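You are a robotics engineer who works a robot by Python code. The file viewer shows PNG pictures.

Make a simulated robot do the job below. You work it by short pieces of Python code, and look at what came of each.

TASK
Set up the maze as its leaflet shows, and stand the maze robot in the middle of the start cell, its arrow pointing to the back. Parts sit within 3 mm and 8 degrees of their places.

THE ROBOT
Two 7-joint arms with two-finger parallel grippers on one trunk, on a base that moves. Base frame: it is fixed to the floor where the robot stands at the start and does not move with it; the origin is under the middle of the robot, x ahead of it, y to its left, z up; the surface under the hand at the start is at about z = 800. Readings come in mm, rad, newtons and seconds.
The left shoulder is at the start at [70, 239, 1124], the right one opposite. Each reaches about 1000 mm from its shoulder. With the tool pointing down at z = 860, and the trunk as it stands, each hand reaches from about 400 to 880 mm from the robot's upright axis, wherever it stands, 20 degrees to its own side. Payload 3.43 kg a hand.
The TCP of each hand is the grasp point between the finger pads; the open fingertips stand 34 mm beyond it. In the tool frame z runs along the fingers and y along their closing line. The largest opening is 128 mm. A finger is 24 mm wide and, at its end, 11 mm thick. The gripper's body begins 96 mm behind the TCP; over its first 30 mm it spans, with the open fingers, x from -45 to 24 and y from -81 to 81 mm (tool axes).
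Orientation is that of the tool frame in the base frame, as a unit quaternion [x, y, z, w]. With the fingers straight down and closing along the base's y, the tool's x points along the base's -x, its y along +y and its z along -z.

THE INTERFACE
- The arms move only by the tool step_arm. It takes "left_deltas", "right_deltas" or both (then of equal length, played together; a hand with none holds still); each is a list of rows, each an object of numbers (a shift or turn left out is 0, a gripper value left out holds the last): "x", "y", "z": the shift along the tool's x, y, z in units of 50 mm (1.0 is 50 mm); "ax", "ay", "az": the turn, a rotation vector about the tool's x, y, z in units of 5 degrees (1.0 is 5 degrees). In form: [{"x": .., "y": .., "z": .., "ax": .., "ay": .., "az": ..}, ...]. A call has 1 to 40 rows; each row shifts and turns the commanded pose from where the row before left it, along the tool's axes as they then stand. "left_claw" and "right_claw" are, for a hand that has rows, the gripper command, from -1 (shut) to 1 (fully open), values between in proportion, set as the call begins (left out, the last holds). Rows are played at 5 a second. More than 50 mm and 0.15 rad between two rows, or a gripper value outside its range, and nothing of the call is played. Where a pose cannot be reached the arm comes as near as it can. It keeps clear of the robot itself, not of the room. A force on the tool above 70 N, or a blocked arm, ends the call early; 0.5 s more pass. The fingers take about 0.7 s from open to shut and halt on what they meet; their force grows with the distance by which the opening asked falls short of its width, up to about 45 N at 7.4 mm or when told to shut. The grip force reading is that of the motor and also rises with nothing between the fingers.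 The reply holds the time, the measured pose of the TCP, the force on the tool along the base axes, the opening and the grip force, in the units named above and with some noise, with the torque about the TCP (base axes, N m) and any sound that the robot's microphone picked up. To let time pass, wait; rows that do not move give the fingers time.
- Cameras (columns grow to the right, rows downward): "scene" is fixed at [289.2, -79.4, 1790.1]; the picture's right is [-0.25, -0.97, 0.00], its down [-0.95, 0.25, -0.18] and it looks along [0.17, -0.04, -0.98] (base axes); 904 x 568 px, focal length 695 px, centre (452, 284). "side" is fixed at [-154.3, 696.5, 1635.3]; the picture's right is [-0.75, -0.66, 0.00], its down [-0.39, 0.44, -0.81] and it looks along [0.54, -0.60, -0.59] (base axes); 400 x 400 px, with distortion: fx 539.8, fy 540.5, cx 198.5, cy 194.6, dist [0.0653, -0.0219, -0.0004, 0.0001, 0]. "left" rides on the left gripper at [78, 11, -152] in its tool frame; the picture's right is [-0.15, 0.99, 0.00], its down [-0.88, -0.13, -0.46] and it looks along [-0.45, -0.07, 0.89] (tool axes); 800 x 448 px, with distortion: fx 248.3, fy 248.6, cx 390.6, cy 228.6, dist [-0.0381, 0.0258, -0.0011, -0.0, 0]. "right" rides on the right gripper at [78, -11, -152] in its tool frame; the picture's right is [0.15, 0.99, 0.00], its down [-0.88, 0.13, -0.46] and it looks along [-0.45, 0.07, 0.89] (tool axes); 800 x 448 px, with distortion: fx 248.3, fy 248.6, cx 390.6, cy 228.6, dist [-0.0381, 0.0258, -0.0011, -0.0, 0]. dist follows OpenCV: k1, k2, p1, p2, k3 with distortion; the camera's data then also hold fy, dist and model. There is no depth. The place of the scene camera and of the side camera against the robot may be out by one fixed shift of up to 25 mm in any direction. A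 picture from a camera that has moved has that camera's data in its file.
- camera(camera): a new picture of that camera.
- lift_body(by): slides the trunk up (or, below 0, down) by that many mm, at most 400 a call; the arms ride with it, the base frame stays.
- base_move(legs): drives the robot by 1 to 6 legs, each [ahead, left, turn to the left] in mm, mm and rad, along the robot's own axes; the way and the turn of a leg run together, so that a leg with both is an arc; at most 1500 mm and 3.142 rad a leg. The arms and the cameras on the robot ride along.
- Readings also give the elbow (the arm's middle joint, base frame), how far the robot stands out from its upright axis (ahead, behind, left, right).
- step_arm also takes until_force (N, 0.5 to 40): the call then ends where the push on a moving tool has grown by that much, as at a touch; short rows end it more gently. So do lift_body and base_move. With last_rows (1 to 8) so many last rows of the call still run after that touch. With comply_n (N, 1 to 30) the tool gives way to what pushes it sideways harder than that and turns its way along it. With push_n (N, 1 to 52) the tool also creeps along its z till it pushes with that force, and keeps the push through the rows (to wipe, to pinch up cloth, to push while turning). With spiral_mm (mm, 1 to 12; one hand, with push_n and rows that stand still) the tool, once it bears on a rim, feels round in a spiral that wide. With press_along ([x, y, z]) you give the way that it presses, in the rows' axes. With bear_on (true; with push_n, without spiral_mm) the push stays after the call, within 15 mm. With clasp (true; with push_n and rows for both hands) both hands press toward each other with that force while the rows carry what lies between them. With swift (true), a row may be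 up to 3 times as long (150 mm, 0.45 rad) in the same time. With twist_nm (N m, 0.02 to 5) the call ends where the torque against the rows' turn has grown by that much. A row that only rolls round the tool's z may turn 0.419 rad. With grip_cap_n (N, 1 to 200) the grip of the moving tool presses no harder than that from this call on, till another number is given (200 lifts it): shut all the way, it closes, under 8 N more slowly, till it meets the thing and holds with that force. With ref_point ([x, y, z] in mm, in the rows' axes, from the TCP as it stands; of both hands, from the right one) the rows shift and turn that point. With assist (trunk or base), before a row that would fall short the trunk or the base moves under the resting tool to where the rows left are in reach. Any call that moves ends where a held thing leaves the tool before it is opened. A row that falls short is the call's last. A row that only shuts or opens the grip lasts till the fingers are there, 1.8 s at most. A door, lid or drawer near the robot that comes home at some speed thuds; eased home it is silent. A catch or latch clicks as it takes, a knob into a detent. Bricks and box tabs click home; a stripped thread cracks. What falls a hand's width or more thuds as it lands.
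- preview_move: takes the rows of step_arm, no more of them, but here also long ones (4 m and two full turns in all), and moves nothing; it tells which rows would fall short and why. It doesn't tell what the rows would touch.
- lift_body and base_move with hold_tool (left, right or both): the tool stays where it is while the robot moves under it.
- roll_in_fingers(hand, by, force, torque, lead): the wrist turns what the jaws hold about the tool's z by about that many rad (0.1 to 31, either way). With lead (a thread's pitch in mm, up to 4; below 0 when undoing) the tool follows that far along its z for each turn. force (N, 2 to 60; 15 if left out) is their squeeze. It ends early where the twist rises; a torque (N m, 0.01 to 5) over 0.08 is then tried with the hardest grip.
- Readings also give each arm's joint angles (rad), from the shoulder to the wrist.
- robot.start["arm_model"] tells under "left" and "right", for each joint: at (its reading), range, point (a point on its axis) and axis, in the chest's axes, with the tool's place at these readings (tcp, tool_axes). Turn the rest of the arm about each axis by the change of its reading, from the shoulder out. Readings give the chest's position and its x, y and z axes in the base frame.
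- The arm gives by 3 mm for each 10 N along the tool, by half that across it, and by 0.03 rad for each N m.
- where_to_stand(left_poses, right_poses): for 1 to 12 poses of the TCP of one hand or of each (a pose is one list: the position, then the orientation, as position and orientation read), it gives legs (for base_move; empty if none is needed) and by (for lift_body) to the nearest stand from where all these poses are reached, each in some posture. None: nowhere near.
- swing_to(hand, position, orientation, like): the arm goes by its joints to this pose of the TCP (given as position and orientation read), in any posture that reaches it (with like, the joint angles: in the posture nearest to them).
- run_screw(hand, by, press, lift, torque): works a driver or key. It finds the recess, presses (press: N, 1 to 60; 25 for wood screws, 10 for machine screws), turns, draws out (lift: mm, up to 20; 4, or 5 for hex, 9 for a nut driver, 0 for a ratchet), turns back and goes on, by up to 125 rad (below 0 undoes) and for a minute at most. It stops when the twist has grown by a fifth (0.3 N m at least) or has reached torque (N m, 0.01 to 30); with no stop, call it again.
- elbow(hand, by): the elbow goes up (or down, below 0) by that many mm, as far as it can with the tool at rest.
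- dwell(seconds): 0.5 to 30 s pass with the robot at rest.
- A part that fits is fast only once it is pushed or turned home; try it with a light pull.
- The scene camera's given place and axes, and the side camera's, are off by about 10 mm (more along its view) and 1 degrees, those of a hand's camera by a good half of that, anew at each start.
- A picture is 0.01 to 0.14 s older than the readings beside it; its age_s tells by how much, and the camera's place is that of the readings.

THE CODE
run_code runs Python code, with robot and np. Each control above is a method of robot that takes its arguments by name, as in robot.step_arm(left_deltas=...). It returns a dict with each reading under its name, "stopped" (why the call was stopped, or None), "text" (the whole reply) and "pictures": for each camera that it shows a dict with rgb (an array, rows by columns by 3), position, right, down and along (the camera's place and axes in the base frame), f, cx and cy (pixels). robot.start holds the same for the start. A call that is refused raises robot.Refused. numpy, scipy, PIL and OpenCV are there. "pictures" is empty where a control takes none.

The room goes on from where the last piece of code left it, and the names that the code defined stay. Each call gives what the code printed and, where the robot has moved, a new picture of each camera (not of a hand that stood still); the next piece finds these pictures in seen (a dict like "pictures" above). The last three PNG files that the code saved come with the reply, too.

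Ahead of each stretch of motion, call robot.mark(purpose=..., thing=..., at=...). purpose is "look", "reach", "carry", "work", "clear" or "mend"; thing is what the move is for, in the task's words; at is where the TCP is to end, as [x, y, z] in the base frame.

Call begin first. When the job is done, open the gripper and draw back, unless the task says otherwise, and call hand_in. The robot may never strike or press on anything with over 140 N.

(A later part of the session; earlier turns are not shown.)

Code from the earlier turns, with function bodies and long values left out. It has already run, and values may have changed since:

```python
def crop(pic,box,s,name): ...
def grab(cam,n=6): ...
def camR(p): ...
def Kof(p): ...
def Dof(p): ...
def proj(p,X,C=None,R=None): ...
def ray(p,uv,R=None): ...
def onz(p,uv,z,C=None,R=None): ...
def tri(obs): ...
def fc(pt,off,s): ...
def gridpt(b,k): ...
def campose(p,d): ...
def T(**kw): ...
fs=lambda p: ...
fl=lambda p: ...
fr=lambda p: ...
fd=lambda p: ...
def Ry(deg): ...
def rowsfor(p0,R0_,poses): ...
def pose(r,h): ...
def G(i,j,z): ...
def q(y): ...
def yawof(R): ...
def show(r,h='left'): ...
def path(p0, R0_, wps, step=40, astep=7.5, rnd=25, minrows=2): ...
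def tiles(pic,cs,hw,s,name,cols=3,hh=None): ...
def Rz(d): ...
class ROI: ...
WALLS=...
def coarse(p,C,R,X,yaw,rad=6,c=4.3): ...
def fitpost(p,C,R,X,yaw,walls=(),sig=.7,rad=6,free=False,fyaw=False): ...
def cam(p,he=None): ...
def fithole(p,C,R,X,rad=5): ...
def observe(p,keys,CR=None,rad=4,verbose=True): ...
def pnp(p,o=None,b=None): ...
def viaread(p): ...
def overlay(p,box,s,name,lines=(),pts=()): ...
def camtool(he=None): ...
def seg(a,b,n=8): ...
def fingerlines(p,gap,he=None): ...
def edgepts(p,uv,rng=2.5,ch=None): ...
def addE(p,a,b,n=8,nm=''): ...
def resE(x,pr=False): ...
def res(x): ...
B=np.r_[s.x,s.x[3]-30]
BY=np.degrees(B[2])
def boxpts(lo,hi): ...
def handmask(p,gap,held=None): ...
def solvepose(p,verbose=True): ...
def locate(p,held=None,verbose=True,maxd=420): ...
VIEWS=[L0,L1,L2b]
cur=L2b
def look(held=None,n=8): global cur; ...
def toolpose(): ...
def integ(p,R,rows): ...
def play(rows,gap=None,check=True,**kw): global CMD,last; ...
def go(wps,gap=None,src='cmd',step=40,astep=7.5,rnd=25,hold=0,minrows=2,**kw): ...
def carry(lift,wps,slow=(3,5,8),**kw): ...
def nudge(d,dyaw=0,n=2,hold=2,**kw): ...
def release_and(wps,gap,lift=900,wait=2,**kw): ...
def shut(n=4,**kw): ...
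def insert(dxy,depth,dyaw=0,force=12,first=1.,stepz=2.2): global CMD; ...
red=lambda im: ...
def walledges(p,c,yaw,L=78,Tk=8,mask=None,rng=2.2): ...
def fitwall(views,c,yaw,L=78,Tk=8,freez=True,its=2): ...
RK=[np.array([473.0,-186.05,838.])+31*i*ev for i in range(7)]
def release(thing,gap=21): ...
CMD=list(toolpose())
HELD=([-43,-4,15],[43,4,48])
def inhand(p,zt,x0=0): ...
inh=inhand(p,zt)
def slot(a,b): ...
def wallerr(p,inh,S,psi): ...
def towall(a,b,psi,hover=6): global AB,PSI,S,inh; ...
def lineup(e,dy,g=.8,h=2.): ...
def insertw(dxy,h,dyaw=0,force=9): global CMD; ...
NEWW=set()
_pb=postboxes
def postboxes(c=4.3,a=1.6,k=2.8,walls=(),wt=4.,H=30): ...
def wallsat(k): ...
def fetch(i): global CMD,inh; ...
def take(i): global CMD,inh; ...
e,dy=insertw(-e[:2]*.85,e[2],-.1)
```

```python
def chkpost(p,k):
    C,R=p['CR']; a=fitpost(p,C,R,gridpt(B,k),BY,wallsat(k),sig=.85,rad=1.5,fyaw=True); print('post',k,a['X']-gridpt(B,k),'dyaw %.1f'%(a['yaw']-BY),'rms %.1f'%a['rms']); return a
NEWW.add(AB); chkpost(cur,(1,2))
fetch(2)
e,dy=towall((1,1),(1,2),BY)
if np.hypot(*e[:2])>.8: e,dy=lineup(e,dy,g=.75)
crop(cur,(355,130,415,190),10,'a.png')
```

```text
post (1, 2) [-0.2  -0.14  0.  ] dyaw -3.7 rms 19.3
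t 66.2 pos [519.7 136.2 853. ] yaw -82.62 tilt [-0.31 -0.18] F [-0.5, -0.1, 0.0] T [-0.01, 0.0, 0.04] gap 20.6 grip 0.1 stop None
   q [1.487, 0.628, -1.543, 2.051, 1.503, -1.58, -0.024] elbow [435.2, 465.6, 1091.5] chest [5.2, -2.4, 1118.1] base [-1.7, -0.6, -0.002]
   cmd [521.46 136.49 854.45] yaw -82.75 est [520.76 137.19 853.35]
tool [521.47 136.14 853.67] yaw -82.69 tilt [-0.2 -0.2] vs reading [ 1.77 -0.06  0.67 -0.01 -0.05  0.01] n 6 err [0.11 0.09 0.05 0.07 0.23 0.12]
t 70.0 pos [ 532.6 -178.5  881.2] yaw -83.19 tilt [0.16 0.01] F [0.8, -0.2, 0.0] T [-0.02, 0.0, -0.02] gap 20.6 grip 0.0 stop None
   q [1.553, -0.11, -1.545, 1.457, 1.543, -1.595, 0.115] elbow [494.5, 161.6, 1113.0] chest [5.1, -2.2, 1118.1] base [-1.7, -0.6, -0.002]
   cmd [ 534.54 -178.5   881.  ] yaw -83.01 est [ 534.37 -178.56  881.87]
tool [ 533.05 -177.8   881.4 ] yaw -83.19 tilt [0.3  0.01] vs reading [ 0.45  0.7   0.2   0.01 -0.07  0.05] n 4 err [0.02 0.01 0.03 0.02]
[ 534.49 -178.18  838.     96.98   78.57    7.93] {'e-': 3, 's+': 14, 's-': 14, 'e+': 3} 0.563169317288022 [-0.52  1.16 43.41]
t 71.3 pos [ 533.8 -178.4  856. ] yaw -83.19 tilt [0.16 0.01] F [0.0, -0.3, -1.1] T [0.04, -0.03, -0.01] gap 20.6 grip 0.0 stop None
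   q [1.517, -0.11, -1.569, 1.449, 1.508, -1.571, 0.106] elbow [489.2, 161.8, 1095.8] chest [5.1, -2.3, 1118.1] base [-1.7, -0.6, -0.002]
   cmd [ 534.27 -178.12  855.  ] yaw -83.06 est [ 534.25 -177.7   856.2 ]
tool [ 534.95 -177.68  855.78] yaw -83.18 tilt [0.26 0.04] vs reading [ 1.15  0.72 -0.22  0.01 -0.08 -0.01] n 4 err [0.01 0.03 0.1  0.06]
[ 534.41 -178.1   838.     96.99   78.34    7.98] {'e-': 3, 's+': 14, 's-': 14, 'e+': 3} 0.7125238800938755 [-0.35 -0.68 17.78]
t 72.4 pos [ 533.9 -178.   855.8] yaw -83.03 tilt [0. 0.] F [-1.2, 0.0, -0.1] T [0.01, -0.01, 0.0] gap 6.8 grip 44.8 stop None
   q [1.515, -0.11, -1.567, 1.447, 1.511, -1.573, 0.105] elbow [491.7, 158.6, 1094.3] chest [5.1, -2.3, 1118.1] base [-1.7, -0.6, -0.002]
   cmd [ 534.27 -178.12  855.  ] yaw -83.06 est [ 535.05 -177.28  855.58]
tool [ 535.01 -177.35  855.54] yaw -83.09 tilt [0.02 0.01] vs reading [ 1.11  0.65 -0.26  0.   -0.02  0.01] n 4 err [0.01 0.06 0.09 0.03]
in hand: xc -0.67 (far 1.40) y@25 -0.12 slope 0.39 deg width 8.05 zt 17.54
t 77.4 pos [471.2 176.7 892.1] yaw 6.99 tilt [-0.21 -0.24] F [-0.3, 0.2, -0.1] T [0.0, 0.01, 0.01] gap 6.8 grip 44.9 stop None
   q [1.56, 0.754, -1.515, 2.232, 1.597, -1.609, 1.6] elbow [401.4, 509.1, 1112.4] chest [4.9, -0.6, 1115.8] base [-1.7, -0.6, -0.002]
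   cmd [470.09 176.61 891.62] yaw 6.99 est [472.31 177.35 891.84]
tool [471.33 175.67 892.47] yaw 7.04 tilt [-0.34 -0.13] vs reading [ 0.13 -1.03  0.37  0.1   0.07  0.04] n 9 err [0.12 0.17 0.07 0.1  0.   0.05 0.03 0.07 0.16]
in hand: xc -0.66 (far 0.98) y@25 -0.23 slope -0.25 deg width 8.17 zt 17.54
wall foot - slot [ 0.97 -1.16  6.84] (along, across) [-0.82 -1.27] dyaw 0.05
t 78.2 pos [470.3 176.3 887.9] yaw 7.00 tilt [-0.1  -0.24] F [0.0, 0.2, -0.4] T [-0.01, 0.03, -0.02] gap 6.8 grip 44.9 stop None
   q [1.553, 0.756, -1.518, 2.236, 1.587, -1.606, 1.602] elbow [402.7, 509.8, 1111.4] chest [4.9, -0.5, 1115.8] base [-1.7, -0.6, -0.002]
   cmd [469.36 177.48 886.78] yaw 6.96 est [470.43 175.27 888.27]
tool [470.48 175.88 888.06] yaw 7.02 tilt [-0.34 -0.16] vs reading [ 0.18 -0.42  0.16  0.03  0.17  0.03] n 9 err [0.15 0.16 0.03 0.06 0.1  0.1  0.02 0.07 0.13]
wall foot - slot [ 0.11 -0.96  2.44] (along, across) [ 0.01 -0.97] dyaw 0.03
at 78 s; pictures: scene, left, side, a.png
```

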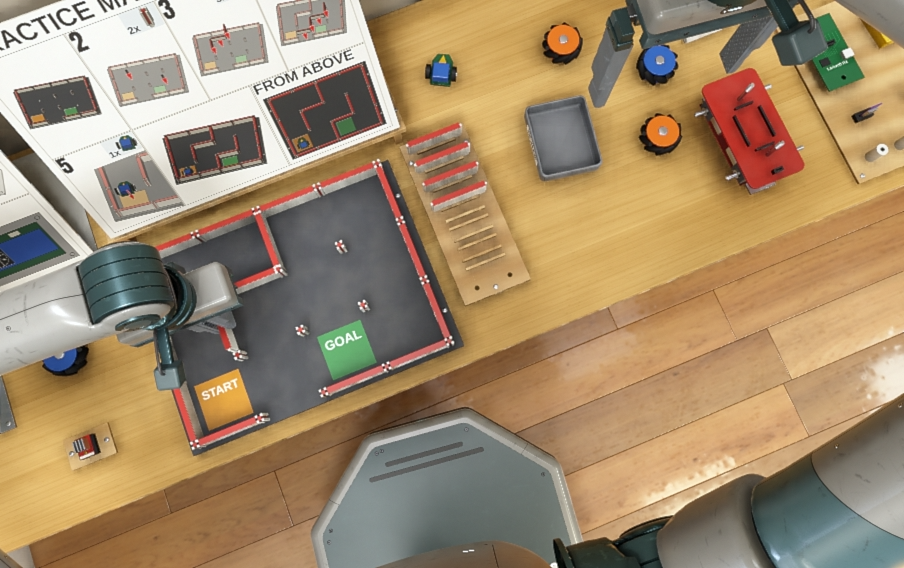

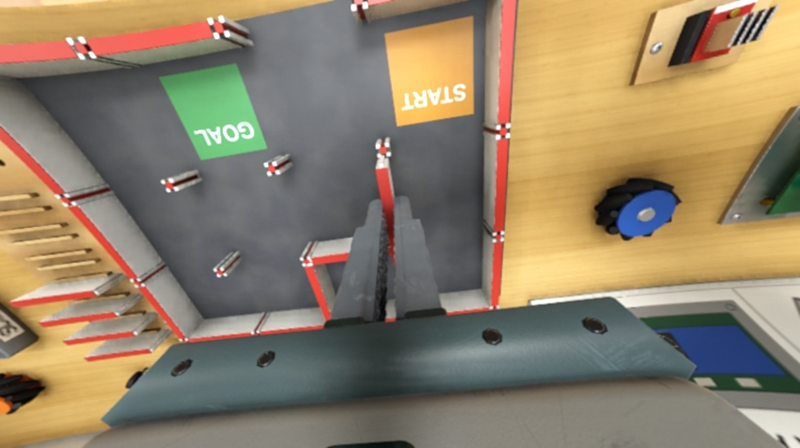

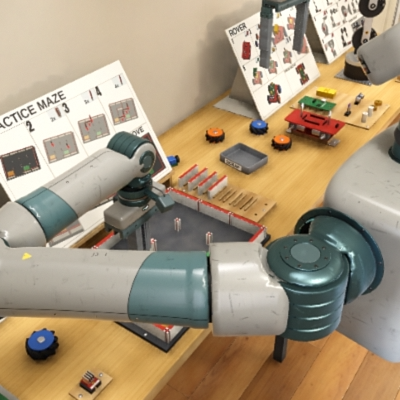

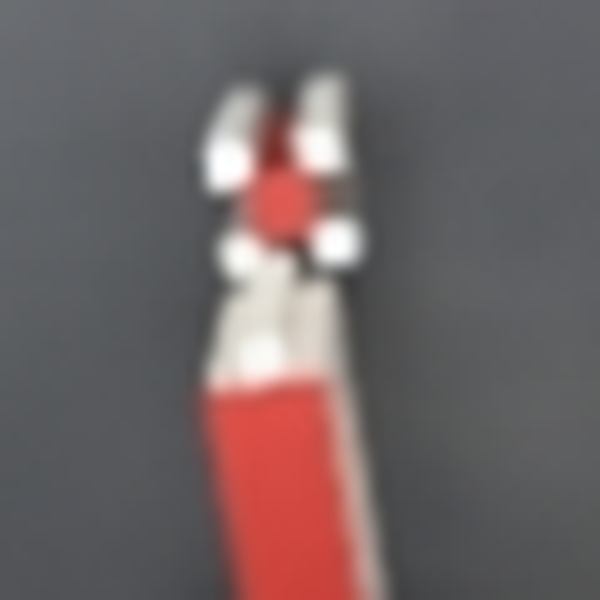

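```python
e,dy=insertw(-e[:2]*.9,e[2],0)
crop(cur,(355,130,415,190),10,'a.png')
```

```text
t 81.3 pos [468.4 178.  855. ] yaw 7.22 tilt [ 0.24 -0.21] F [-0.3, -2.2, 0.1] T [-0.01, 0.0, 0.1] gap 6.8 grip 45.6 stop stopped in row 13 (left hand): the force on the tool changed by as much as was asked; the commanded pose now lies on the row's line, as far along as the tool got
   q [1.494, 0.763, -1.546, 2.243, 1.504, -1.576, 1.604] elbow [403.2, 511.4, 1090.9] chest [5.0, -0.8, 1115.6] base [-1.7, -0.6, -0.002]
   >> stopped in row 13 (left hand): the force on the tool changed by as much as was asked; the commanded pose now lies on the row's line, as far along as the tool got
   cmd [469.27 178.34 846.35] yaw 6.96 est [468.58 177.58 855.16]
tool [469.6  177.39 855.47] yaw 7.34 tilt [ 0.16 -0.17] vs reading [ 1.2  -0.61  0.47  0.08  0.    0.1 ] n 6 err [0.05 0.18 0.12 0.15 0.08 0.1 ]
in hand: xc -0.67 (far 0.92) y@25 -0.25 slope -0.31 deg width 8.27 zt 17.54
wall foot - slot [ -0.35   0.53 -30.15] (along, across) [0.28 0.57] dyaw 0.35
at 81 s; pictures: scene, left, side, a.png
```

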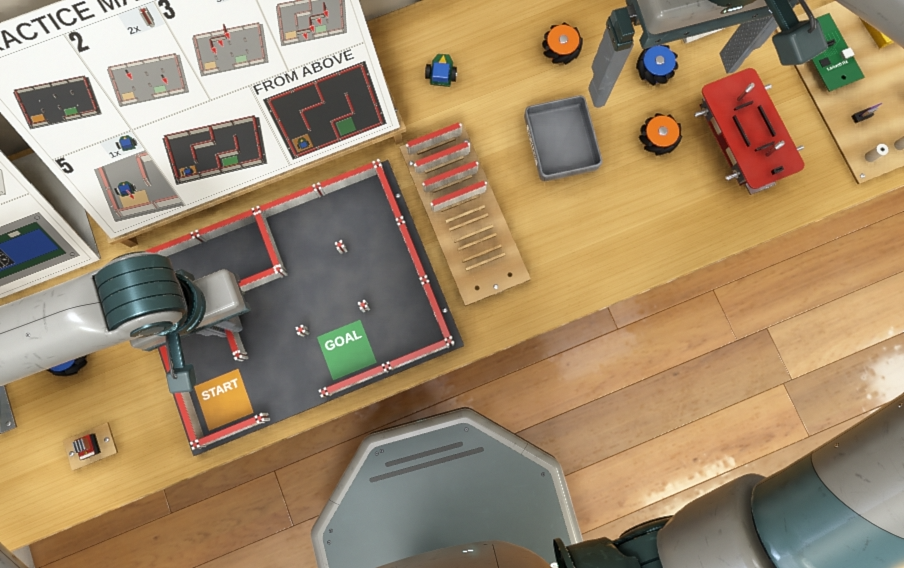

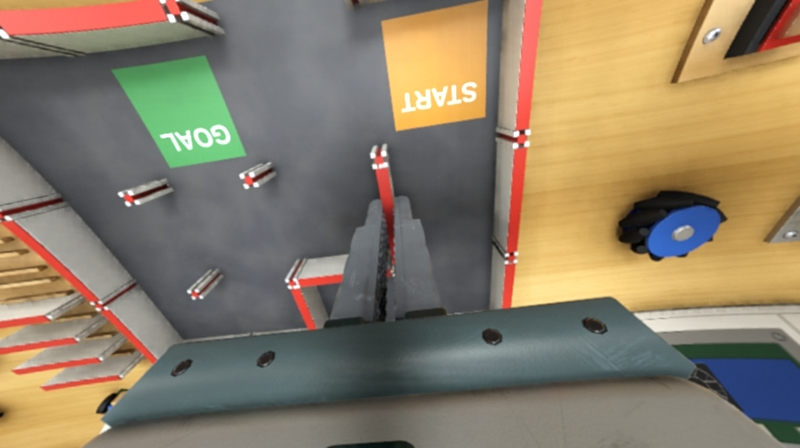

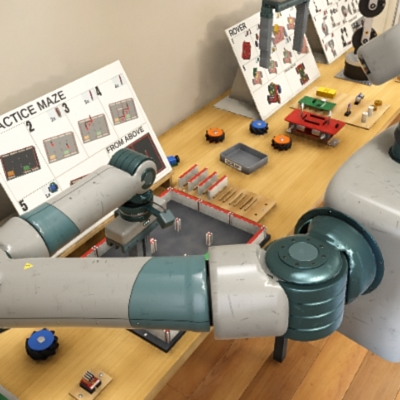

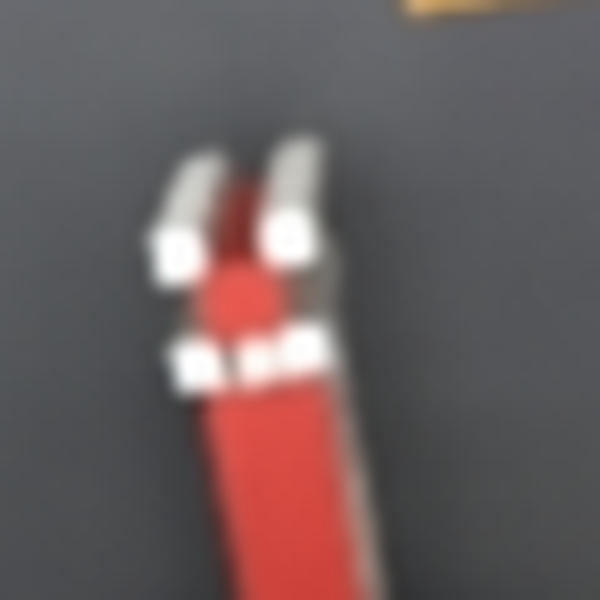

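```python
fetch(3)
e,dy=towall((3,1),(3,2),BY)
if np.hypot(*e[:2])>.8: e,dy=lineup(e,dy,g=.75)
crop(cur,(355,130,415,190),10,'a.png'); a=chkpost(cur,(1,2))
```

```text
t 82.2 pos [469.2 178.8 855.6] yaw 7.22 tilt [ 0.24 -0.21] F [0.5, -0.1, 0.6] T [0.0, -0.05, 0.02] gap 21.7 grip 0.0 stop None
   q [1.492, 0.763, -1.546, 2.244, 1.503, -1.576, 1.607] elbow [403.2, 511.4, 1090.9] chest [4.9, -0.6, 1115.8] base [-1.7, -0.6, -0.002]
   cmd [469.6  177.39 855.47] yaw 7.34 est [470.4  178.19 856.07]
tool [468.75 177.93 855.05] yaw 7.36 tilt [ 0.06 -0.15] vs reading [-0.45 -0.87 -0.55  0.09  0.05  0.08] n 6 err [0.02 0.11 0.12 0.1  0.06 0.03]
t 86.6 pos [ 562.3 -175.9  881.5] yaw -83.35 tilt [-0.15 -0.17] F [0.0, -0.4, -0.1] T [0.02, -0.01, 0.01] gap 21.7 grip 0.1 stop None
   q [1.543, -0.115, -1.545, 1.354, 1.536, -1.59, 0.012] elbow [490.8, 159.4, 1110.5] chest [4.4, -2.2, 1124.4] base [-1.7, -0.6, -0.002]
   cmd [ 565.31 -174.73  881.  ] yaw -83.01 est [ 561.85 -176.77  880.95]
tool [ 564.18 -175.88  881.28] yaw -83.39 tilt [-0.07 -0.15] vs reading [ 1.88  0.02 -0.22  0.   -0.03 -0.01] n 4 err [0.03 0.02 0.05 0.03]
[ 565.26 -174.41  838.     96.92   78.43    7.93] {'e-': 3, 's+': 14, 's-': 14, 'e+': 3} 0.49233115444519937 [ 1.44  1.3  43.28]
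t 87.8 pos [ 565.8 -174.2  855. ] yaw -82.87 tilt [-0.25  0.07] F [0.1, 0.2, 0.9] T [-0.01, -0.03, 0.03] gap 21.7 grip 0.1 stop None
   q [1.506, -0.11, -1.566, 1.349, 1.506, -1.566, 0.012] elbow [488.4, 161.1, 1094.5] chest [4.4, -2.1, 1124.4] base [-1.7, -0.6, -0.002]
   cmd [ 565.09 -174.63  855.  ] yaw -83.06 est [ 567.68 -174.18  854.78]
tool [ 566.27 -172.68  855.09] yaw -82.88 tilt [-0.22  0.04] vs reading [ 0.47  1.52  0.09  0.01 -0.02  0.03] n 4 err [0.03 0.04 0.04 0.04]
[ 565.18 -174.19  838.     96.97   78.32    7.96] {'e-': 3, 's+': 14, 's-': 14, 'e+': 3} 0.8418417587099364 [-1.38 -1.2  17.09]
t 88.4 pos [ 565.3 -173.8  854.9] yaw -82.87 tilt [-0.09  0.08] F [0.2, -0.7, -0.5] T [0.0, -0.02, -0.05] gap 21.7 grip 0.2 stop None
   q [1.506, -0.108, -1.566, 1.353, 1.506, -1.566, 0.014] elbow [488.4, 161.1, 1094.5] chest [4.4, -2.2, 1124.4] base [-1.7, -0.6, -0.002]
   cmd [ 564.26 -174.74  855.  ] yaw -83.06 est [ 565.77 -172.28  854.99]
t 89.6 pos [ 565.3 -174.4  854.6] yaw -82.87 tilt [-0.25  0.07] F [-0.4, -0.3, 0.4] T [-0.01, -0.05, -0.02] gap 6.7 grip 45.2 stop None
   q [1.506, -0.112, -1.566, 1.349, 1.506, -1.566, 0.012] elbow [490.7, 160.8, 1095.0] chest [4.4, -2.2, 1124.4] base [-1.7, -0.6, -0.002]
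   cmd [ 564.26 -174.74  855.  ] yaw -83.06 est [ 565.77 -172.88  854.69]
tool [ 565.75 -172.89  854.74] yaw -82.88 tilt [-0.25  0.07] vs reading [ 0.45  1.51  0.14  0.   -0.01  0.03] n 4 err [0.04 0.04 0.05 0.05]
in hand: xc -2.16 (far 0.40) y@25 -0.10 slope 0.18 deg width 8.08 zt 16.74
t 94.1 pos [489.   -2.9 891. ] yaw 6.88 tilt [-0.24  0.1 ] F [-0.2, 0.0, 0.3] T [0.04, -0.02, -0.02] gap 6.7 grip 44.6 stop None
   q [1.553, 0.304, -1.538, 1.976, 1.569, -1.604, 1.792] elbow [489.1, 335.8, 1119.2] chest [3.8, -1.4, 1126.3] base [-1.7, -0.6, -0.002]
   cmd [490.52  -2.26 890.83] yaw 6.99 est [489.45  -1.39 891.14]
tool [490.28  -2.13 892.36] yaw 6.98 tilt [-0.32  0.2 ] vs reading [1.28 0.77 1.36 0.04 0.03 0.03] n 8 err [0.05 0.05 0.06 0.1  0.07 0.07 0.1  0.27]
in hand: xc -2.21 (far 0.57) y@25 -0.25 slope -0.40 deg width 8.11 zt 16.74
wall foot - slot [-0.42  0.14  7.51] (along, across) [0.4  0.19] dyaw -0.01
post (1, 2) [-0.21  0.25  0.  ] dyaw -4.4 rms 18.3
at 94 s; pictures: scene, left, side, a.png
```

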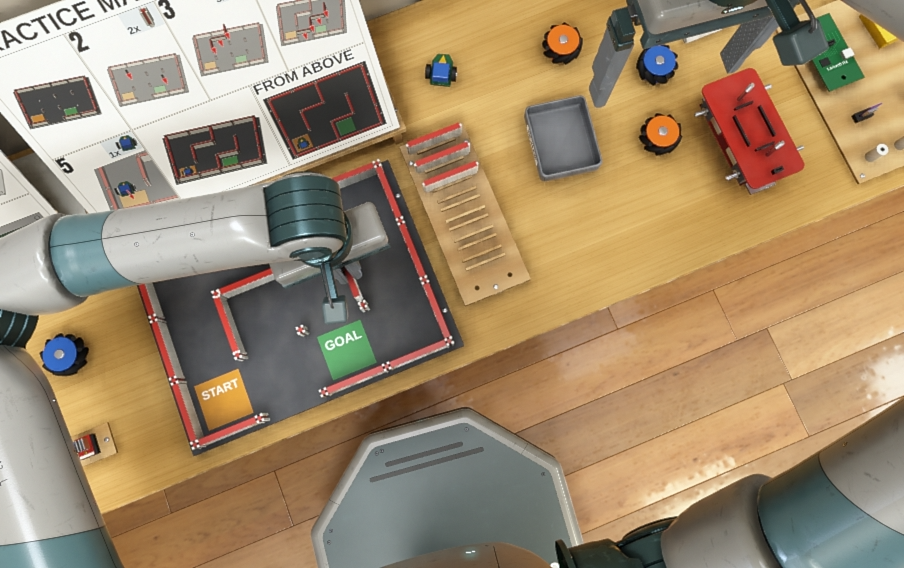

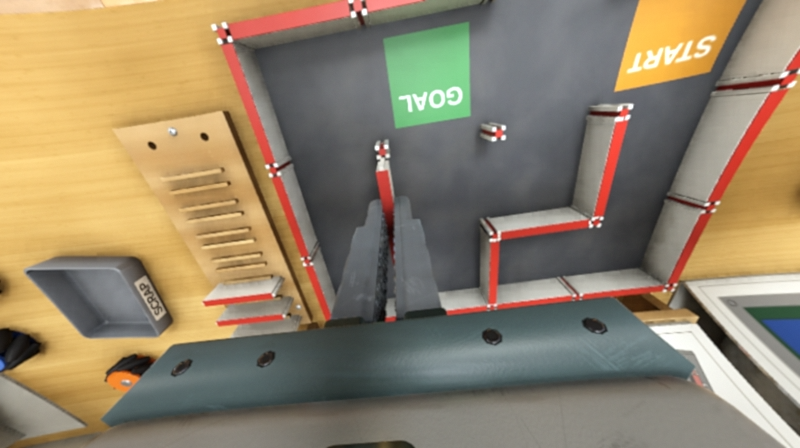

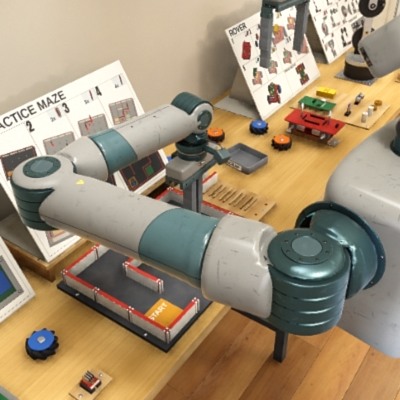

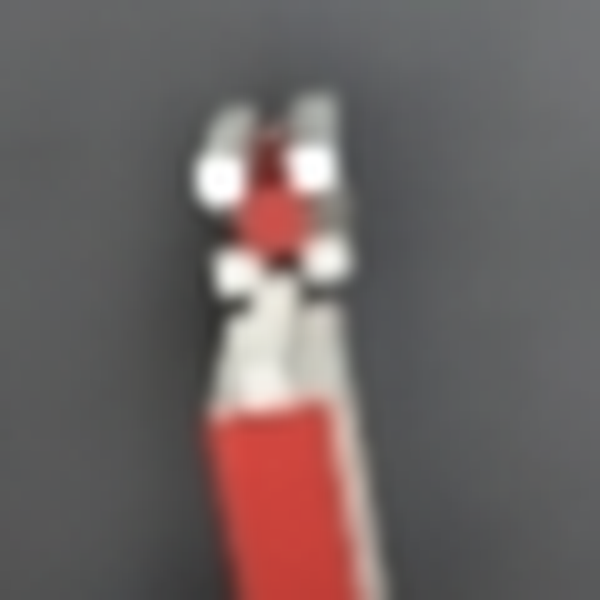

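```python
e,dy=insertw([.35,-.05],e[2],0)
crop(cur,(355,130,415,190),10,'a.png')
```

```text
t 97.3 pos [488.9  -2.1 856. ] yaw 6.88 tilt [-0.01  0.23] F [1.0, -1.7, 0.6] T [-0.04, -0.01, -0.06] gap 6.7 grip 45.4 stop stopped in row 13 (left hand): the force on the tool changed by as much as was asked; the commanded pose now lies on the row's line, as far along as the tool got
   q [1.497, 0.305, -1.578, 1.979, 1.492, -1.574, 1.794] elbow [483.8, 333.6, 1093.0] chest [4.0, -1.6, 1126.1] base [-1.7, -0.6, -0.002]
   >> stopped in row 13 (left hand): the force on the tool changed by as much as was asked; the commanded pose now lies on the row's line, as far along as the tool got
   cmd [490.87  -2.31 845.32] yaw 6.99 est [490.18  -1.33 857.36]
tool [489.75  -1.92 854.83] yaw 6.94 tilt [-0.02  0.2 ] vs reading [ 0.85  0.18 -1.17 -0.06  0.01  0.05] n 6 err [0.08 0.05 0.18 0.19 0.08 0.25]
in hand: xc -2.25 (far 0.16) y@25 -0.27 slope -0.45 deg width 8.26 zt 16.74
wall foot - slot [ -0.71   0.35 -30.  ] (along, across) [0.67 0.44] dyaw -0.05
at 97 s; pictures: scene, left, side, a.png
```

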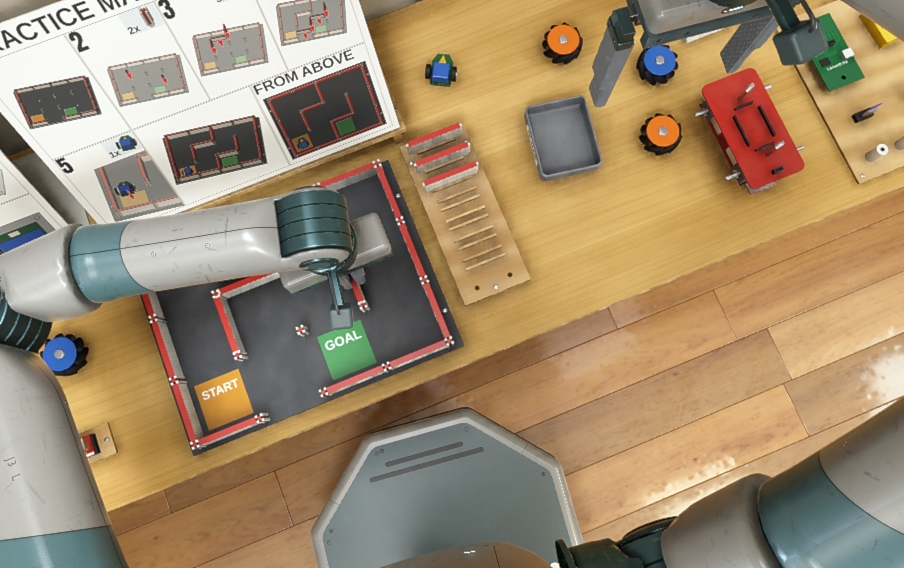

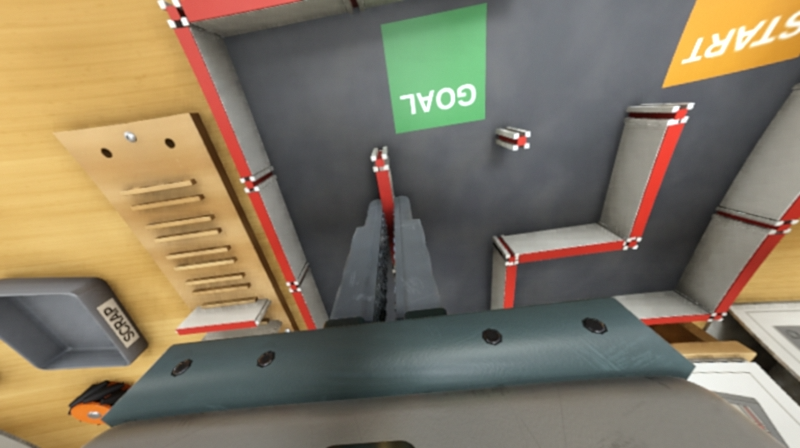

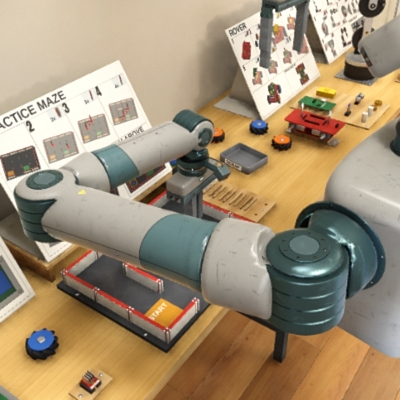

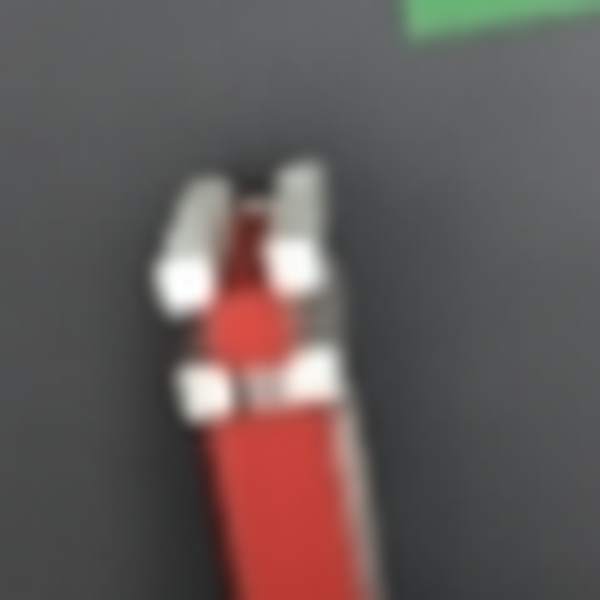

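```python
NEWW.add(AB); a=chkpost(cur,(3,1)); nv=len(VIEWS)
fetch(4); a=chkpost(VIEWS[nv],(3,1))
e,dy=towall((2,1),(3,1),BY-90)
if np.hypot(*e[:2])>.8: e,dy=lineup(e,dy,g=.75)
crop(cur,(355,130,415,190),10,'a.png')
```

```text
post (3, 1) [-0.31  0.13  0.  ] dyaw 1.0 rms 18.7
t 97.8 pos [488.8  -2.6 856.1] yaw 6.88 tilt [-0.13  0.22] F [1.2, -0.4, 0.0] T [-0.01, 0.0, 0.03] gap 21.1 grip 0.0 stop None
   q [1.497, 0.304, -1.578, 1.976, 1.492, -1.576, 1.794] elbow [486.9, 336.4, 1096.1] chest [3.9, -1.5, 1126.3] base [-1.7, -0.6, -0.002]
   cmd [489.75  -1.92 854.83] yaw 6.94 est [489.65  -2.42 854.93]
tool [489.65  -2.39 854.84] yaw 6.93 tilt [-0.11  0.26] vs reading [ 0.85  0.21 -1.26 -0.02  0.01  0.07] n 6 err [0.08 0.04 0.13 0.16 0.07 0.21]
t 101.5 pos [ 596.7 -170.4  879.6] yaw -82.62 tilt [-0.24 -0.1 ] F [-0.1, -0.1, 0.5] T [0.0, -0.03, 0.0] gap 21.1 grip 0.0 stop None
   q [1.536, -0.122, -1.534, 1.239, 1.527, -1.593, -0.084] elbow [492.3, 156.5, 1111.4] chest [5.2, -2.0, 1124.6] base [-1.7, -0.6, -0.002]
   cmd [ 596.08 -170.96  881.  ] yaw -83.01 est [ 597.55 -170.19  878.34]
tool [ 598.18 -169.29  881.23] yaw -82.70 tilt [-0.24 -0.07] vs reading [1.48 1.11 1.63 0.02 0.02 0.04] n 4 err [0.01 0.1  0.1  0.02]
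[ 596.04 -170.51  838.     96.98   78.4     7.96] {'e-': 3, 's+': 14, 's-': 14, 'e+': 3} 0.6734402824712555 [-0.92 -2.08 43.24]
t 102.7 pos [ 595.3 -171.9  855.3] yaw -83.19 tilt [ 0.17 -0.15] F [0.4, -0.2, 0.1] T [-0.02, -0.03, 0.0] gap 21.1 grip 0.0 stop None
   q [1.511, -0.124, -1.573, 1.243, 1.508, -1.55, -0.086] elbow [491.7, 156.1, 1100.8] chest [5.1, -2.1, 1124.8] base [-1.7, -0.6, -0.002]
   cmd [ 596.36 -170.33  855.  ] yaw -83.06 est [ 596.78 -170.79  856.93]
tool [ 597.46 -170.76  855.7 ] yaw -83.20 tilt [ 0.23 -0.22] vs reading [ 2.16  1.14  0.4   0.01 -0.01  0.03] n 3 err [0.01 0.01 0.02]
[ 595.96 -170.46  838.     96.99   78.36    7.95] {'e-': 3, 's+': 14, 's-': 14, 'e+': 3} 0.8041291200730418 [ 0.55 -1.51 17.69]
t 103.3 pos [ 594.3 -170.8  855.4] yaw -83.35 tilt [ 0.26 -0.23] F [0.5, 0.1, -0.8] T [-0.03, -0.02, 0.04] gap 21.1 grip 0.0 stop None
   q [1.511, -0.122, -1.573, 1.251, 1.506, -1.55, -0.08] elbow [490.8, 156.0, 1101.2] chest [5.1, -2.1, 1124.8] base [-1.7, -0.6, -0.002]
   cmd [ 595.31 -170.45  855.  ] yaw -83.06 est [ 596.46 -169.66  855.8 ]
t 104.4 pos [ 594.5 -170.6  855.5] yaw -83.35 tilt [ 0.17 -0.15] F [0.4, 0.1, 1.0] T [-0.01, -0.02, -0.03] gap 6.5 grip 45.2 stop None
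   q [1.511, -0.122, -1.573, 1.25, 1.508, -1.55, -0.082] elbow [490.8, 156.0, 1101.2] chest [5.0, -2.1, 1124.8] base [-1.7, -0.6, -0.002]
   cmd [ 595.31 -170.45  855.  ] yaw -83.06 est [ 596.66 -169.46  855.9 ]
tool [ 595.79 -170.75  855.32] yaw -83.23 tilt [ 0.2  -0.19] vs reading [ 1.29 -0.15 -0.18 -0.    0.    0.09] n 3 err [0.04 0.03 0.02]
in hand: xc 0.37 (far 1.77) y@25 -0.07 slope 0.15 deg width 8.09 zt 17.32
post (3, 1) [-0.32  0.12  0.  ] dyaw 0.5 rms 15.4
t 107.5 pos [441.8  36.1 891.1] yaw -83.27 tilt [0.23 0.26] F [0.3, 0.1, 0.0] T [0.01, 0.0, -0.01] gap 6.5 grip 45.1 stop None
   q [1.539, 0.387, -1.527, 2.183, 1.557, -1.616, 0.342] elbow [479.1, 370.8, 1116.1] chest [4.6, -1.4, 1126.2] base [-1.7, -0.6, -0.002]
   cmd [442.65  36.74 891.41] yaw -83.01 est [443.09  35.95 890.92]
tool [442.75  36.08 891.24] yaw -83.21 tilt [0.3  0.25] vs reading [ 0.95 -0.02  0.14  0.01 -0.02  0.03] n 7 err [0.03 0.13 0.15 0.06 0.22 0.08 0.16]
in hand: xc 0.37 (far 1.15) y@25 -0.43 slope -0.51 deg width 8.58 zt 17.32
wall foot - slot [ 0.01 -0.48  5.83] (along, across) [-0.48 -0.05] dyaw -0.20
at 108 s; pictures: scene, left, side, a.png
```

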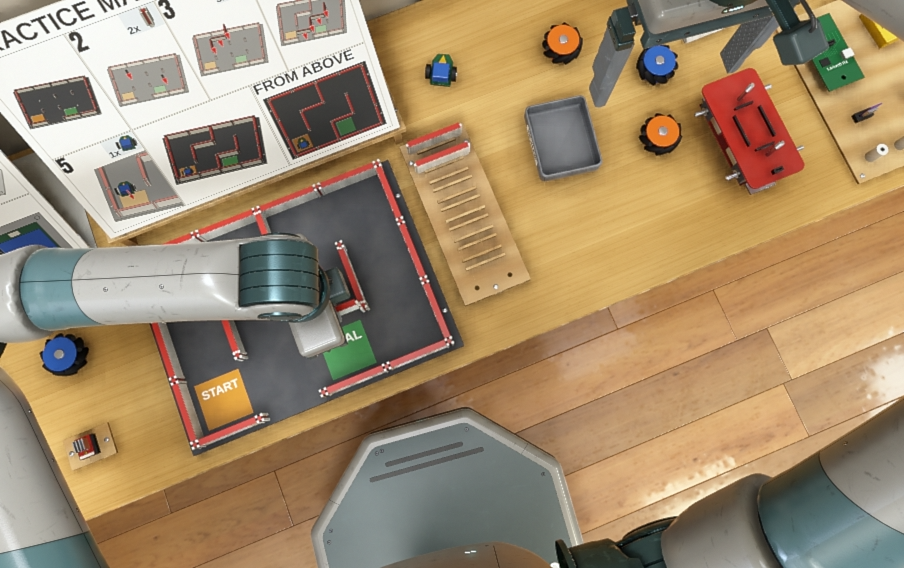

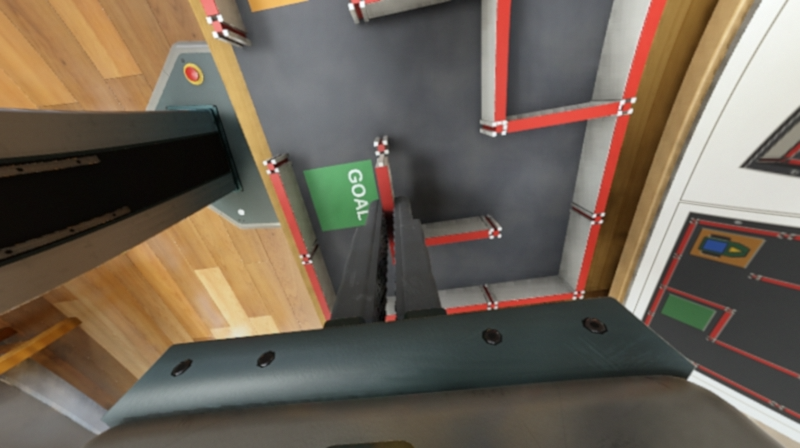

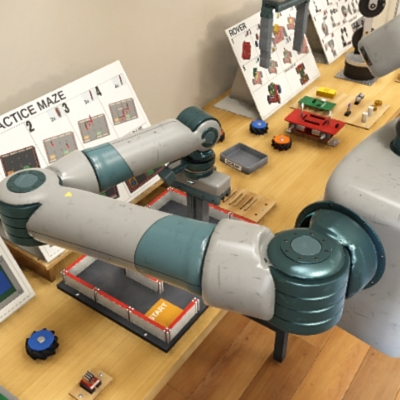

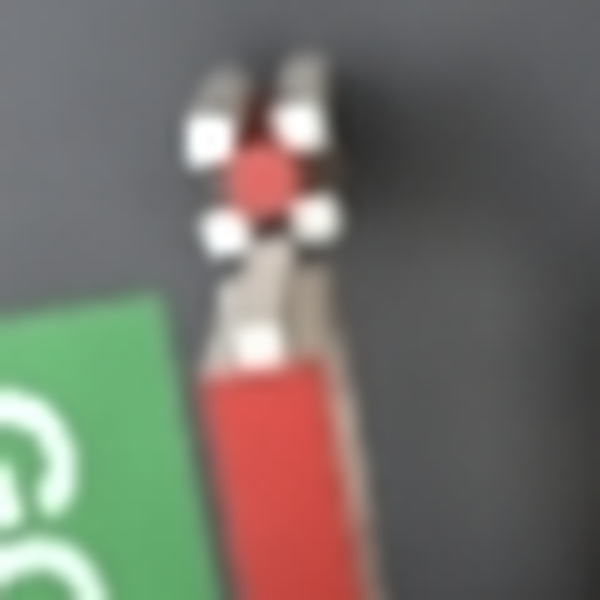

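```python
inh[1]=-.2
e,dy=insertw([-.25,.45],e[2],0.05)
crop(cur,(355,130,415,190),10,'a.png')
```

```text
t 110.7 pos [441.1  35.9 854.8] yaw -83.19 tilt [ 0.25 -0.07] F [-0.3, 0.2, -0.1] T [-0.04, 0.01, 0.08] gap 6.5 grip 45.0 stop stopped in row 14 (left hand): the force on the tool changed by as much as was asked; the commanded pose now lies on the row's line, as far along as the tool got
   q [1.48, 0.396, -1.569, 2.182, 1.473, -1.588, 0.333] elbow [477.9, 373.9, 1088.3] chest [4.5, -1.4, 1126.0] base [-1.7, -0.6, -0.002]
   >> stopped in row 14 (left hand): the force on the tool changed by as much as was asked; the commanded pose now lies on the row's line, as far along as the tool got
   cmd [442.4   37.19 847.58] yaw -82.96 est [442.05  35.88 854.94]
tool [442.92  37.14 855.42] yaw -83.09 tilt [ 0.35 -0.16] vs reading [ 1.82  1.24  0.62 -0.07 -0.02  0.13] n 6 err [0.09 0.3  0.07 0.2  0.21 0.14]
in hand: xc 0.30 (far 1.53) y@25 -0.22 slope -0.16 deg width 8.24 zt 17.32
wall foot - slot [  0.44   0.26 -29.99] (along, across) [0.2  0.47] dyaw -0.08
at 111 s; pictures: scene, left, side, a.png
```

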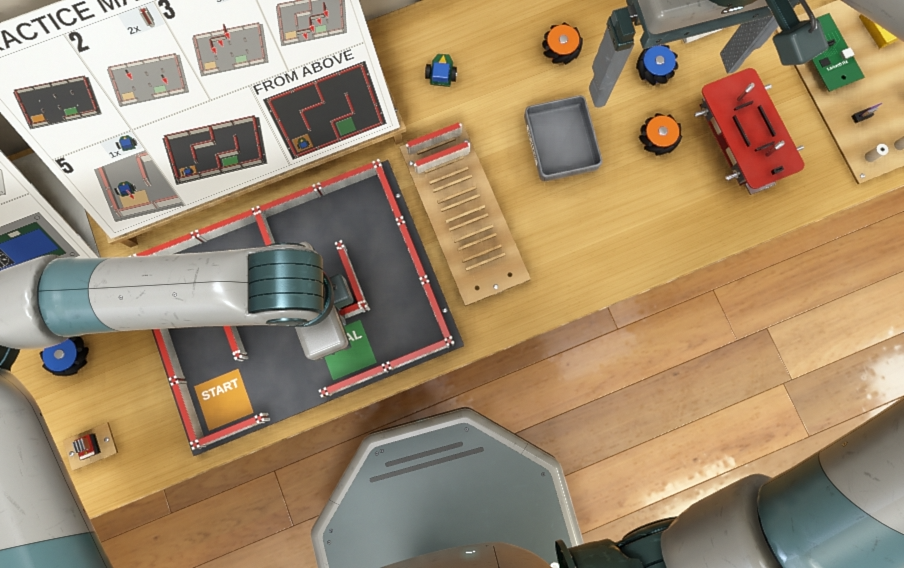

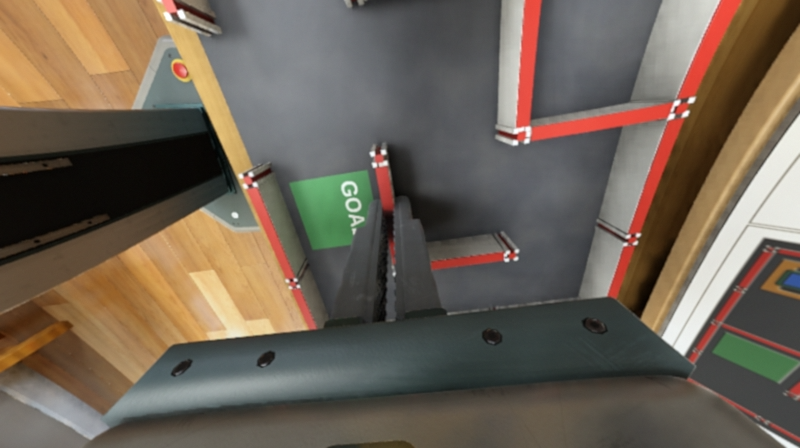

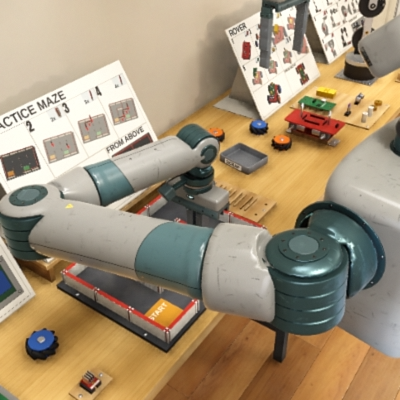

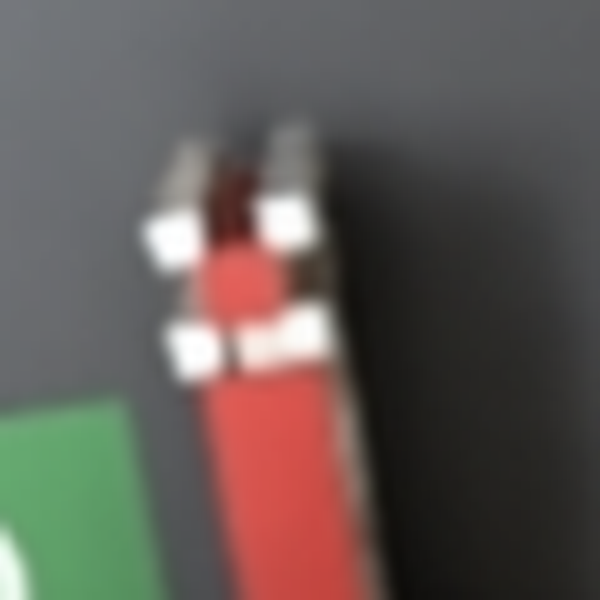

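```python
rv=[p for p in VIEWS if p['tool'][0][1]<-160 and yawof(p['tool'][1])<-60 and p['tool'][0][2]>870]
print([p['tool'][0] for p in rv])
crop(rv[-1],(400,0,800,300),3.5,'a.png'); crop(rv[2],(400,0,800,300),3.5,'b.png')
p0,R_=CMD
for off in ([30,300,0],[0,340,0]):
    o=np.array(off)
    seq=[(p0+[0,0,60],R_),(RK[5]+o+[0,0,70],Ry(-83)),(RK[5]+o+[0,0,17],Ry(-83)),(RK[5]+o+[0,0,80],Ry(-83)),(G(1.5,0,920)+o,Ry(-83)),(G(1.5,0,845)+o,Ry(-83)),(G(1.5,0,920)+o,Ry(-83)),([650,-200,920]+o,Ry(-20)),([758,-201,900]+o,Ry(-20)),([758,-201,838]+o,Ry(-20)),([650,-200,920]+o,Ry(-20)),(G(.5,.5,920)+o,Ry(7)),(G(.5,.5,845)+o,Ry(7))]
    print(off,robot.preview_move(left_deltas=rowsfor(p0,R_,seq))['text'])
```

```text
[array([ 475.18, -183.46,  880.46]), array([ 505.77, -180.68,  882.5 ]), array([ 533.05, -177.8 ,  881.4 ]), array([ 564.18, -175.88,  881.28]), array([ 598.18, -169.29,  881.23])]
[30, 300, 0] every row is in reach
[0, 340, 0] every row is in reach
at 111 s; pictures: scene, side, a.png, b.png
```

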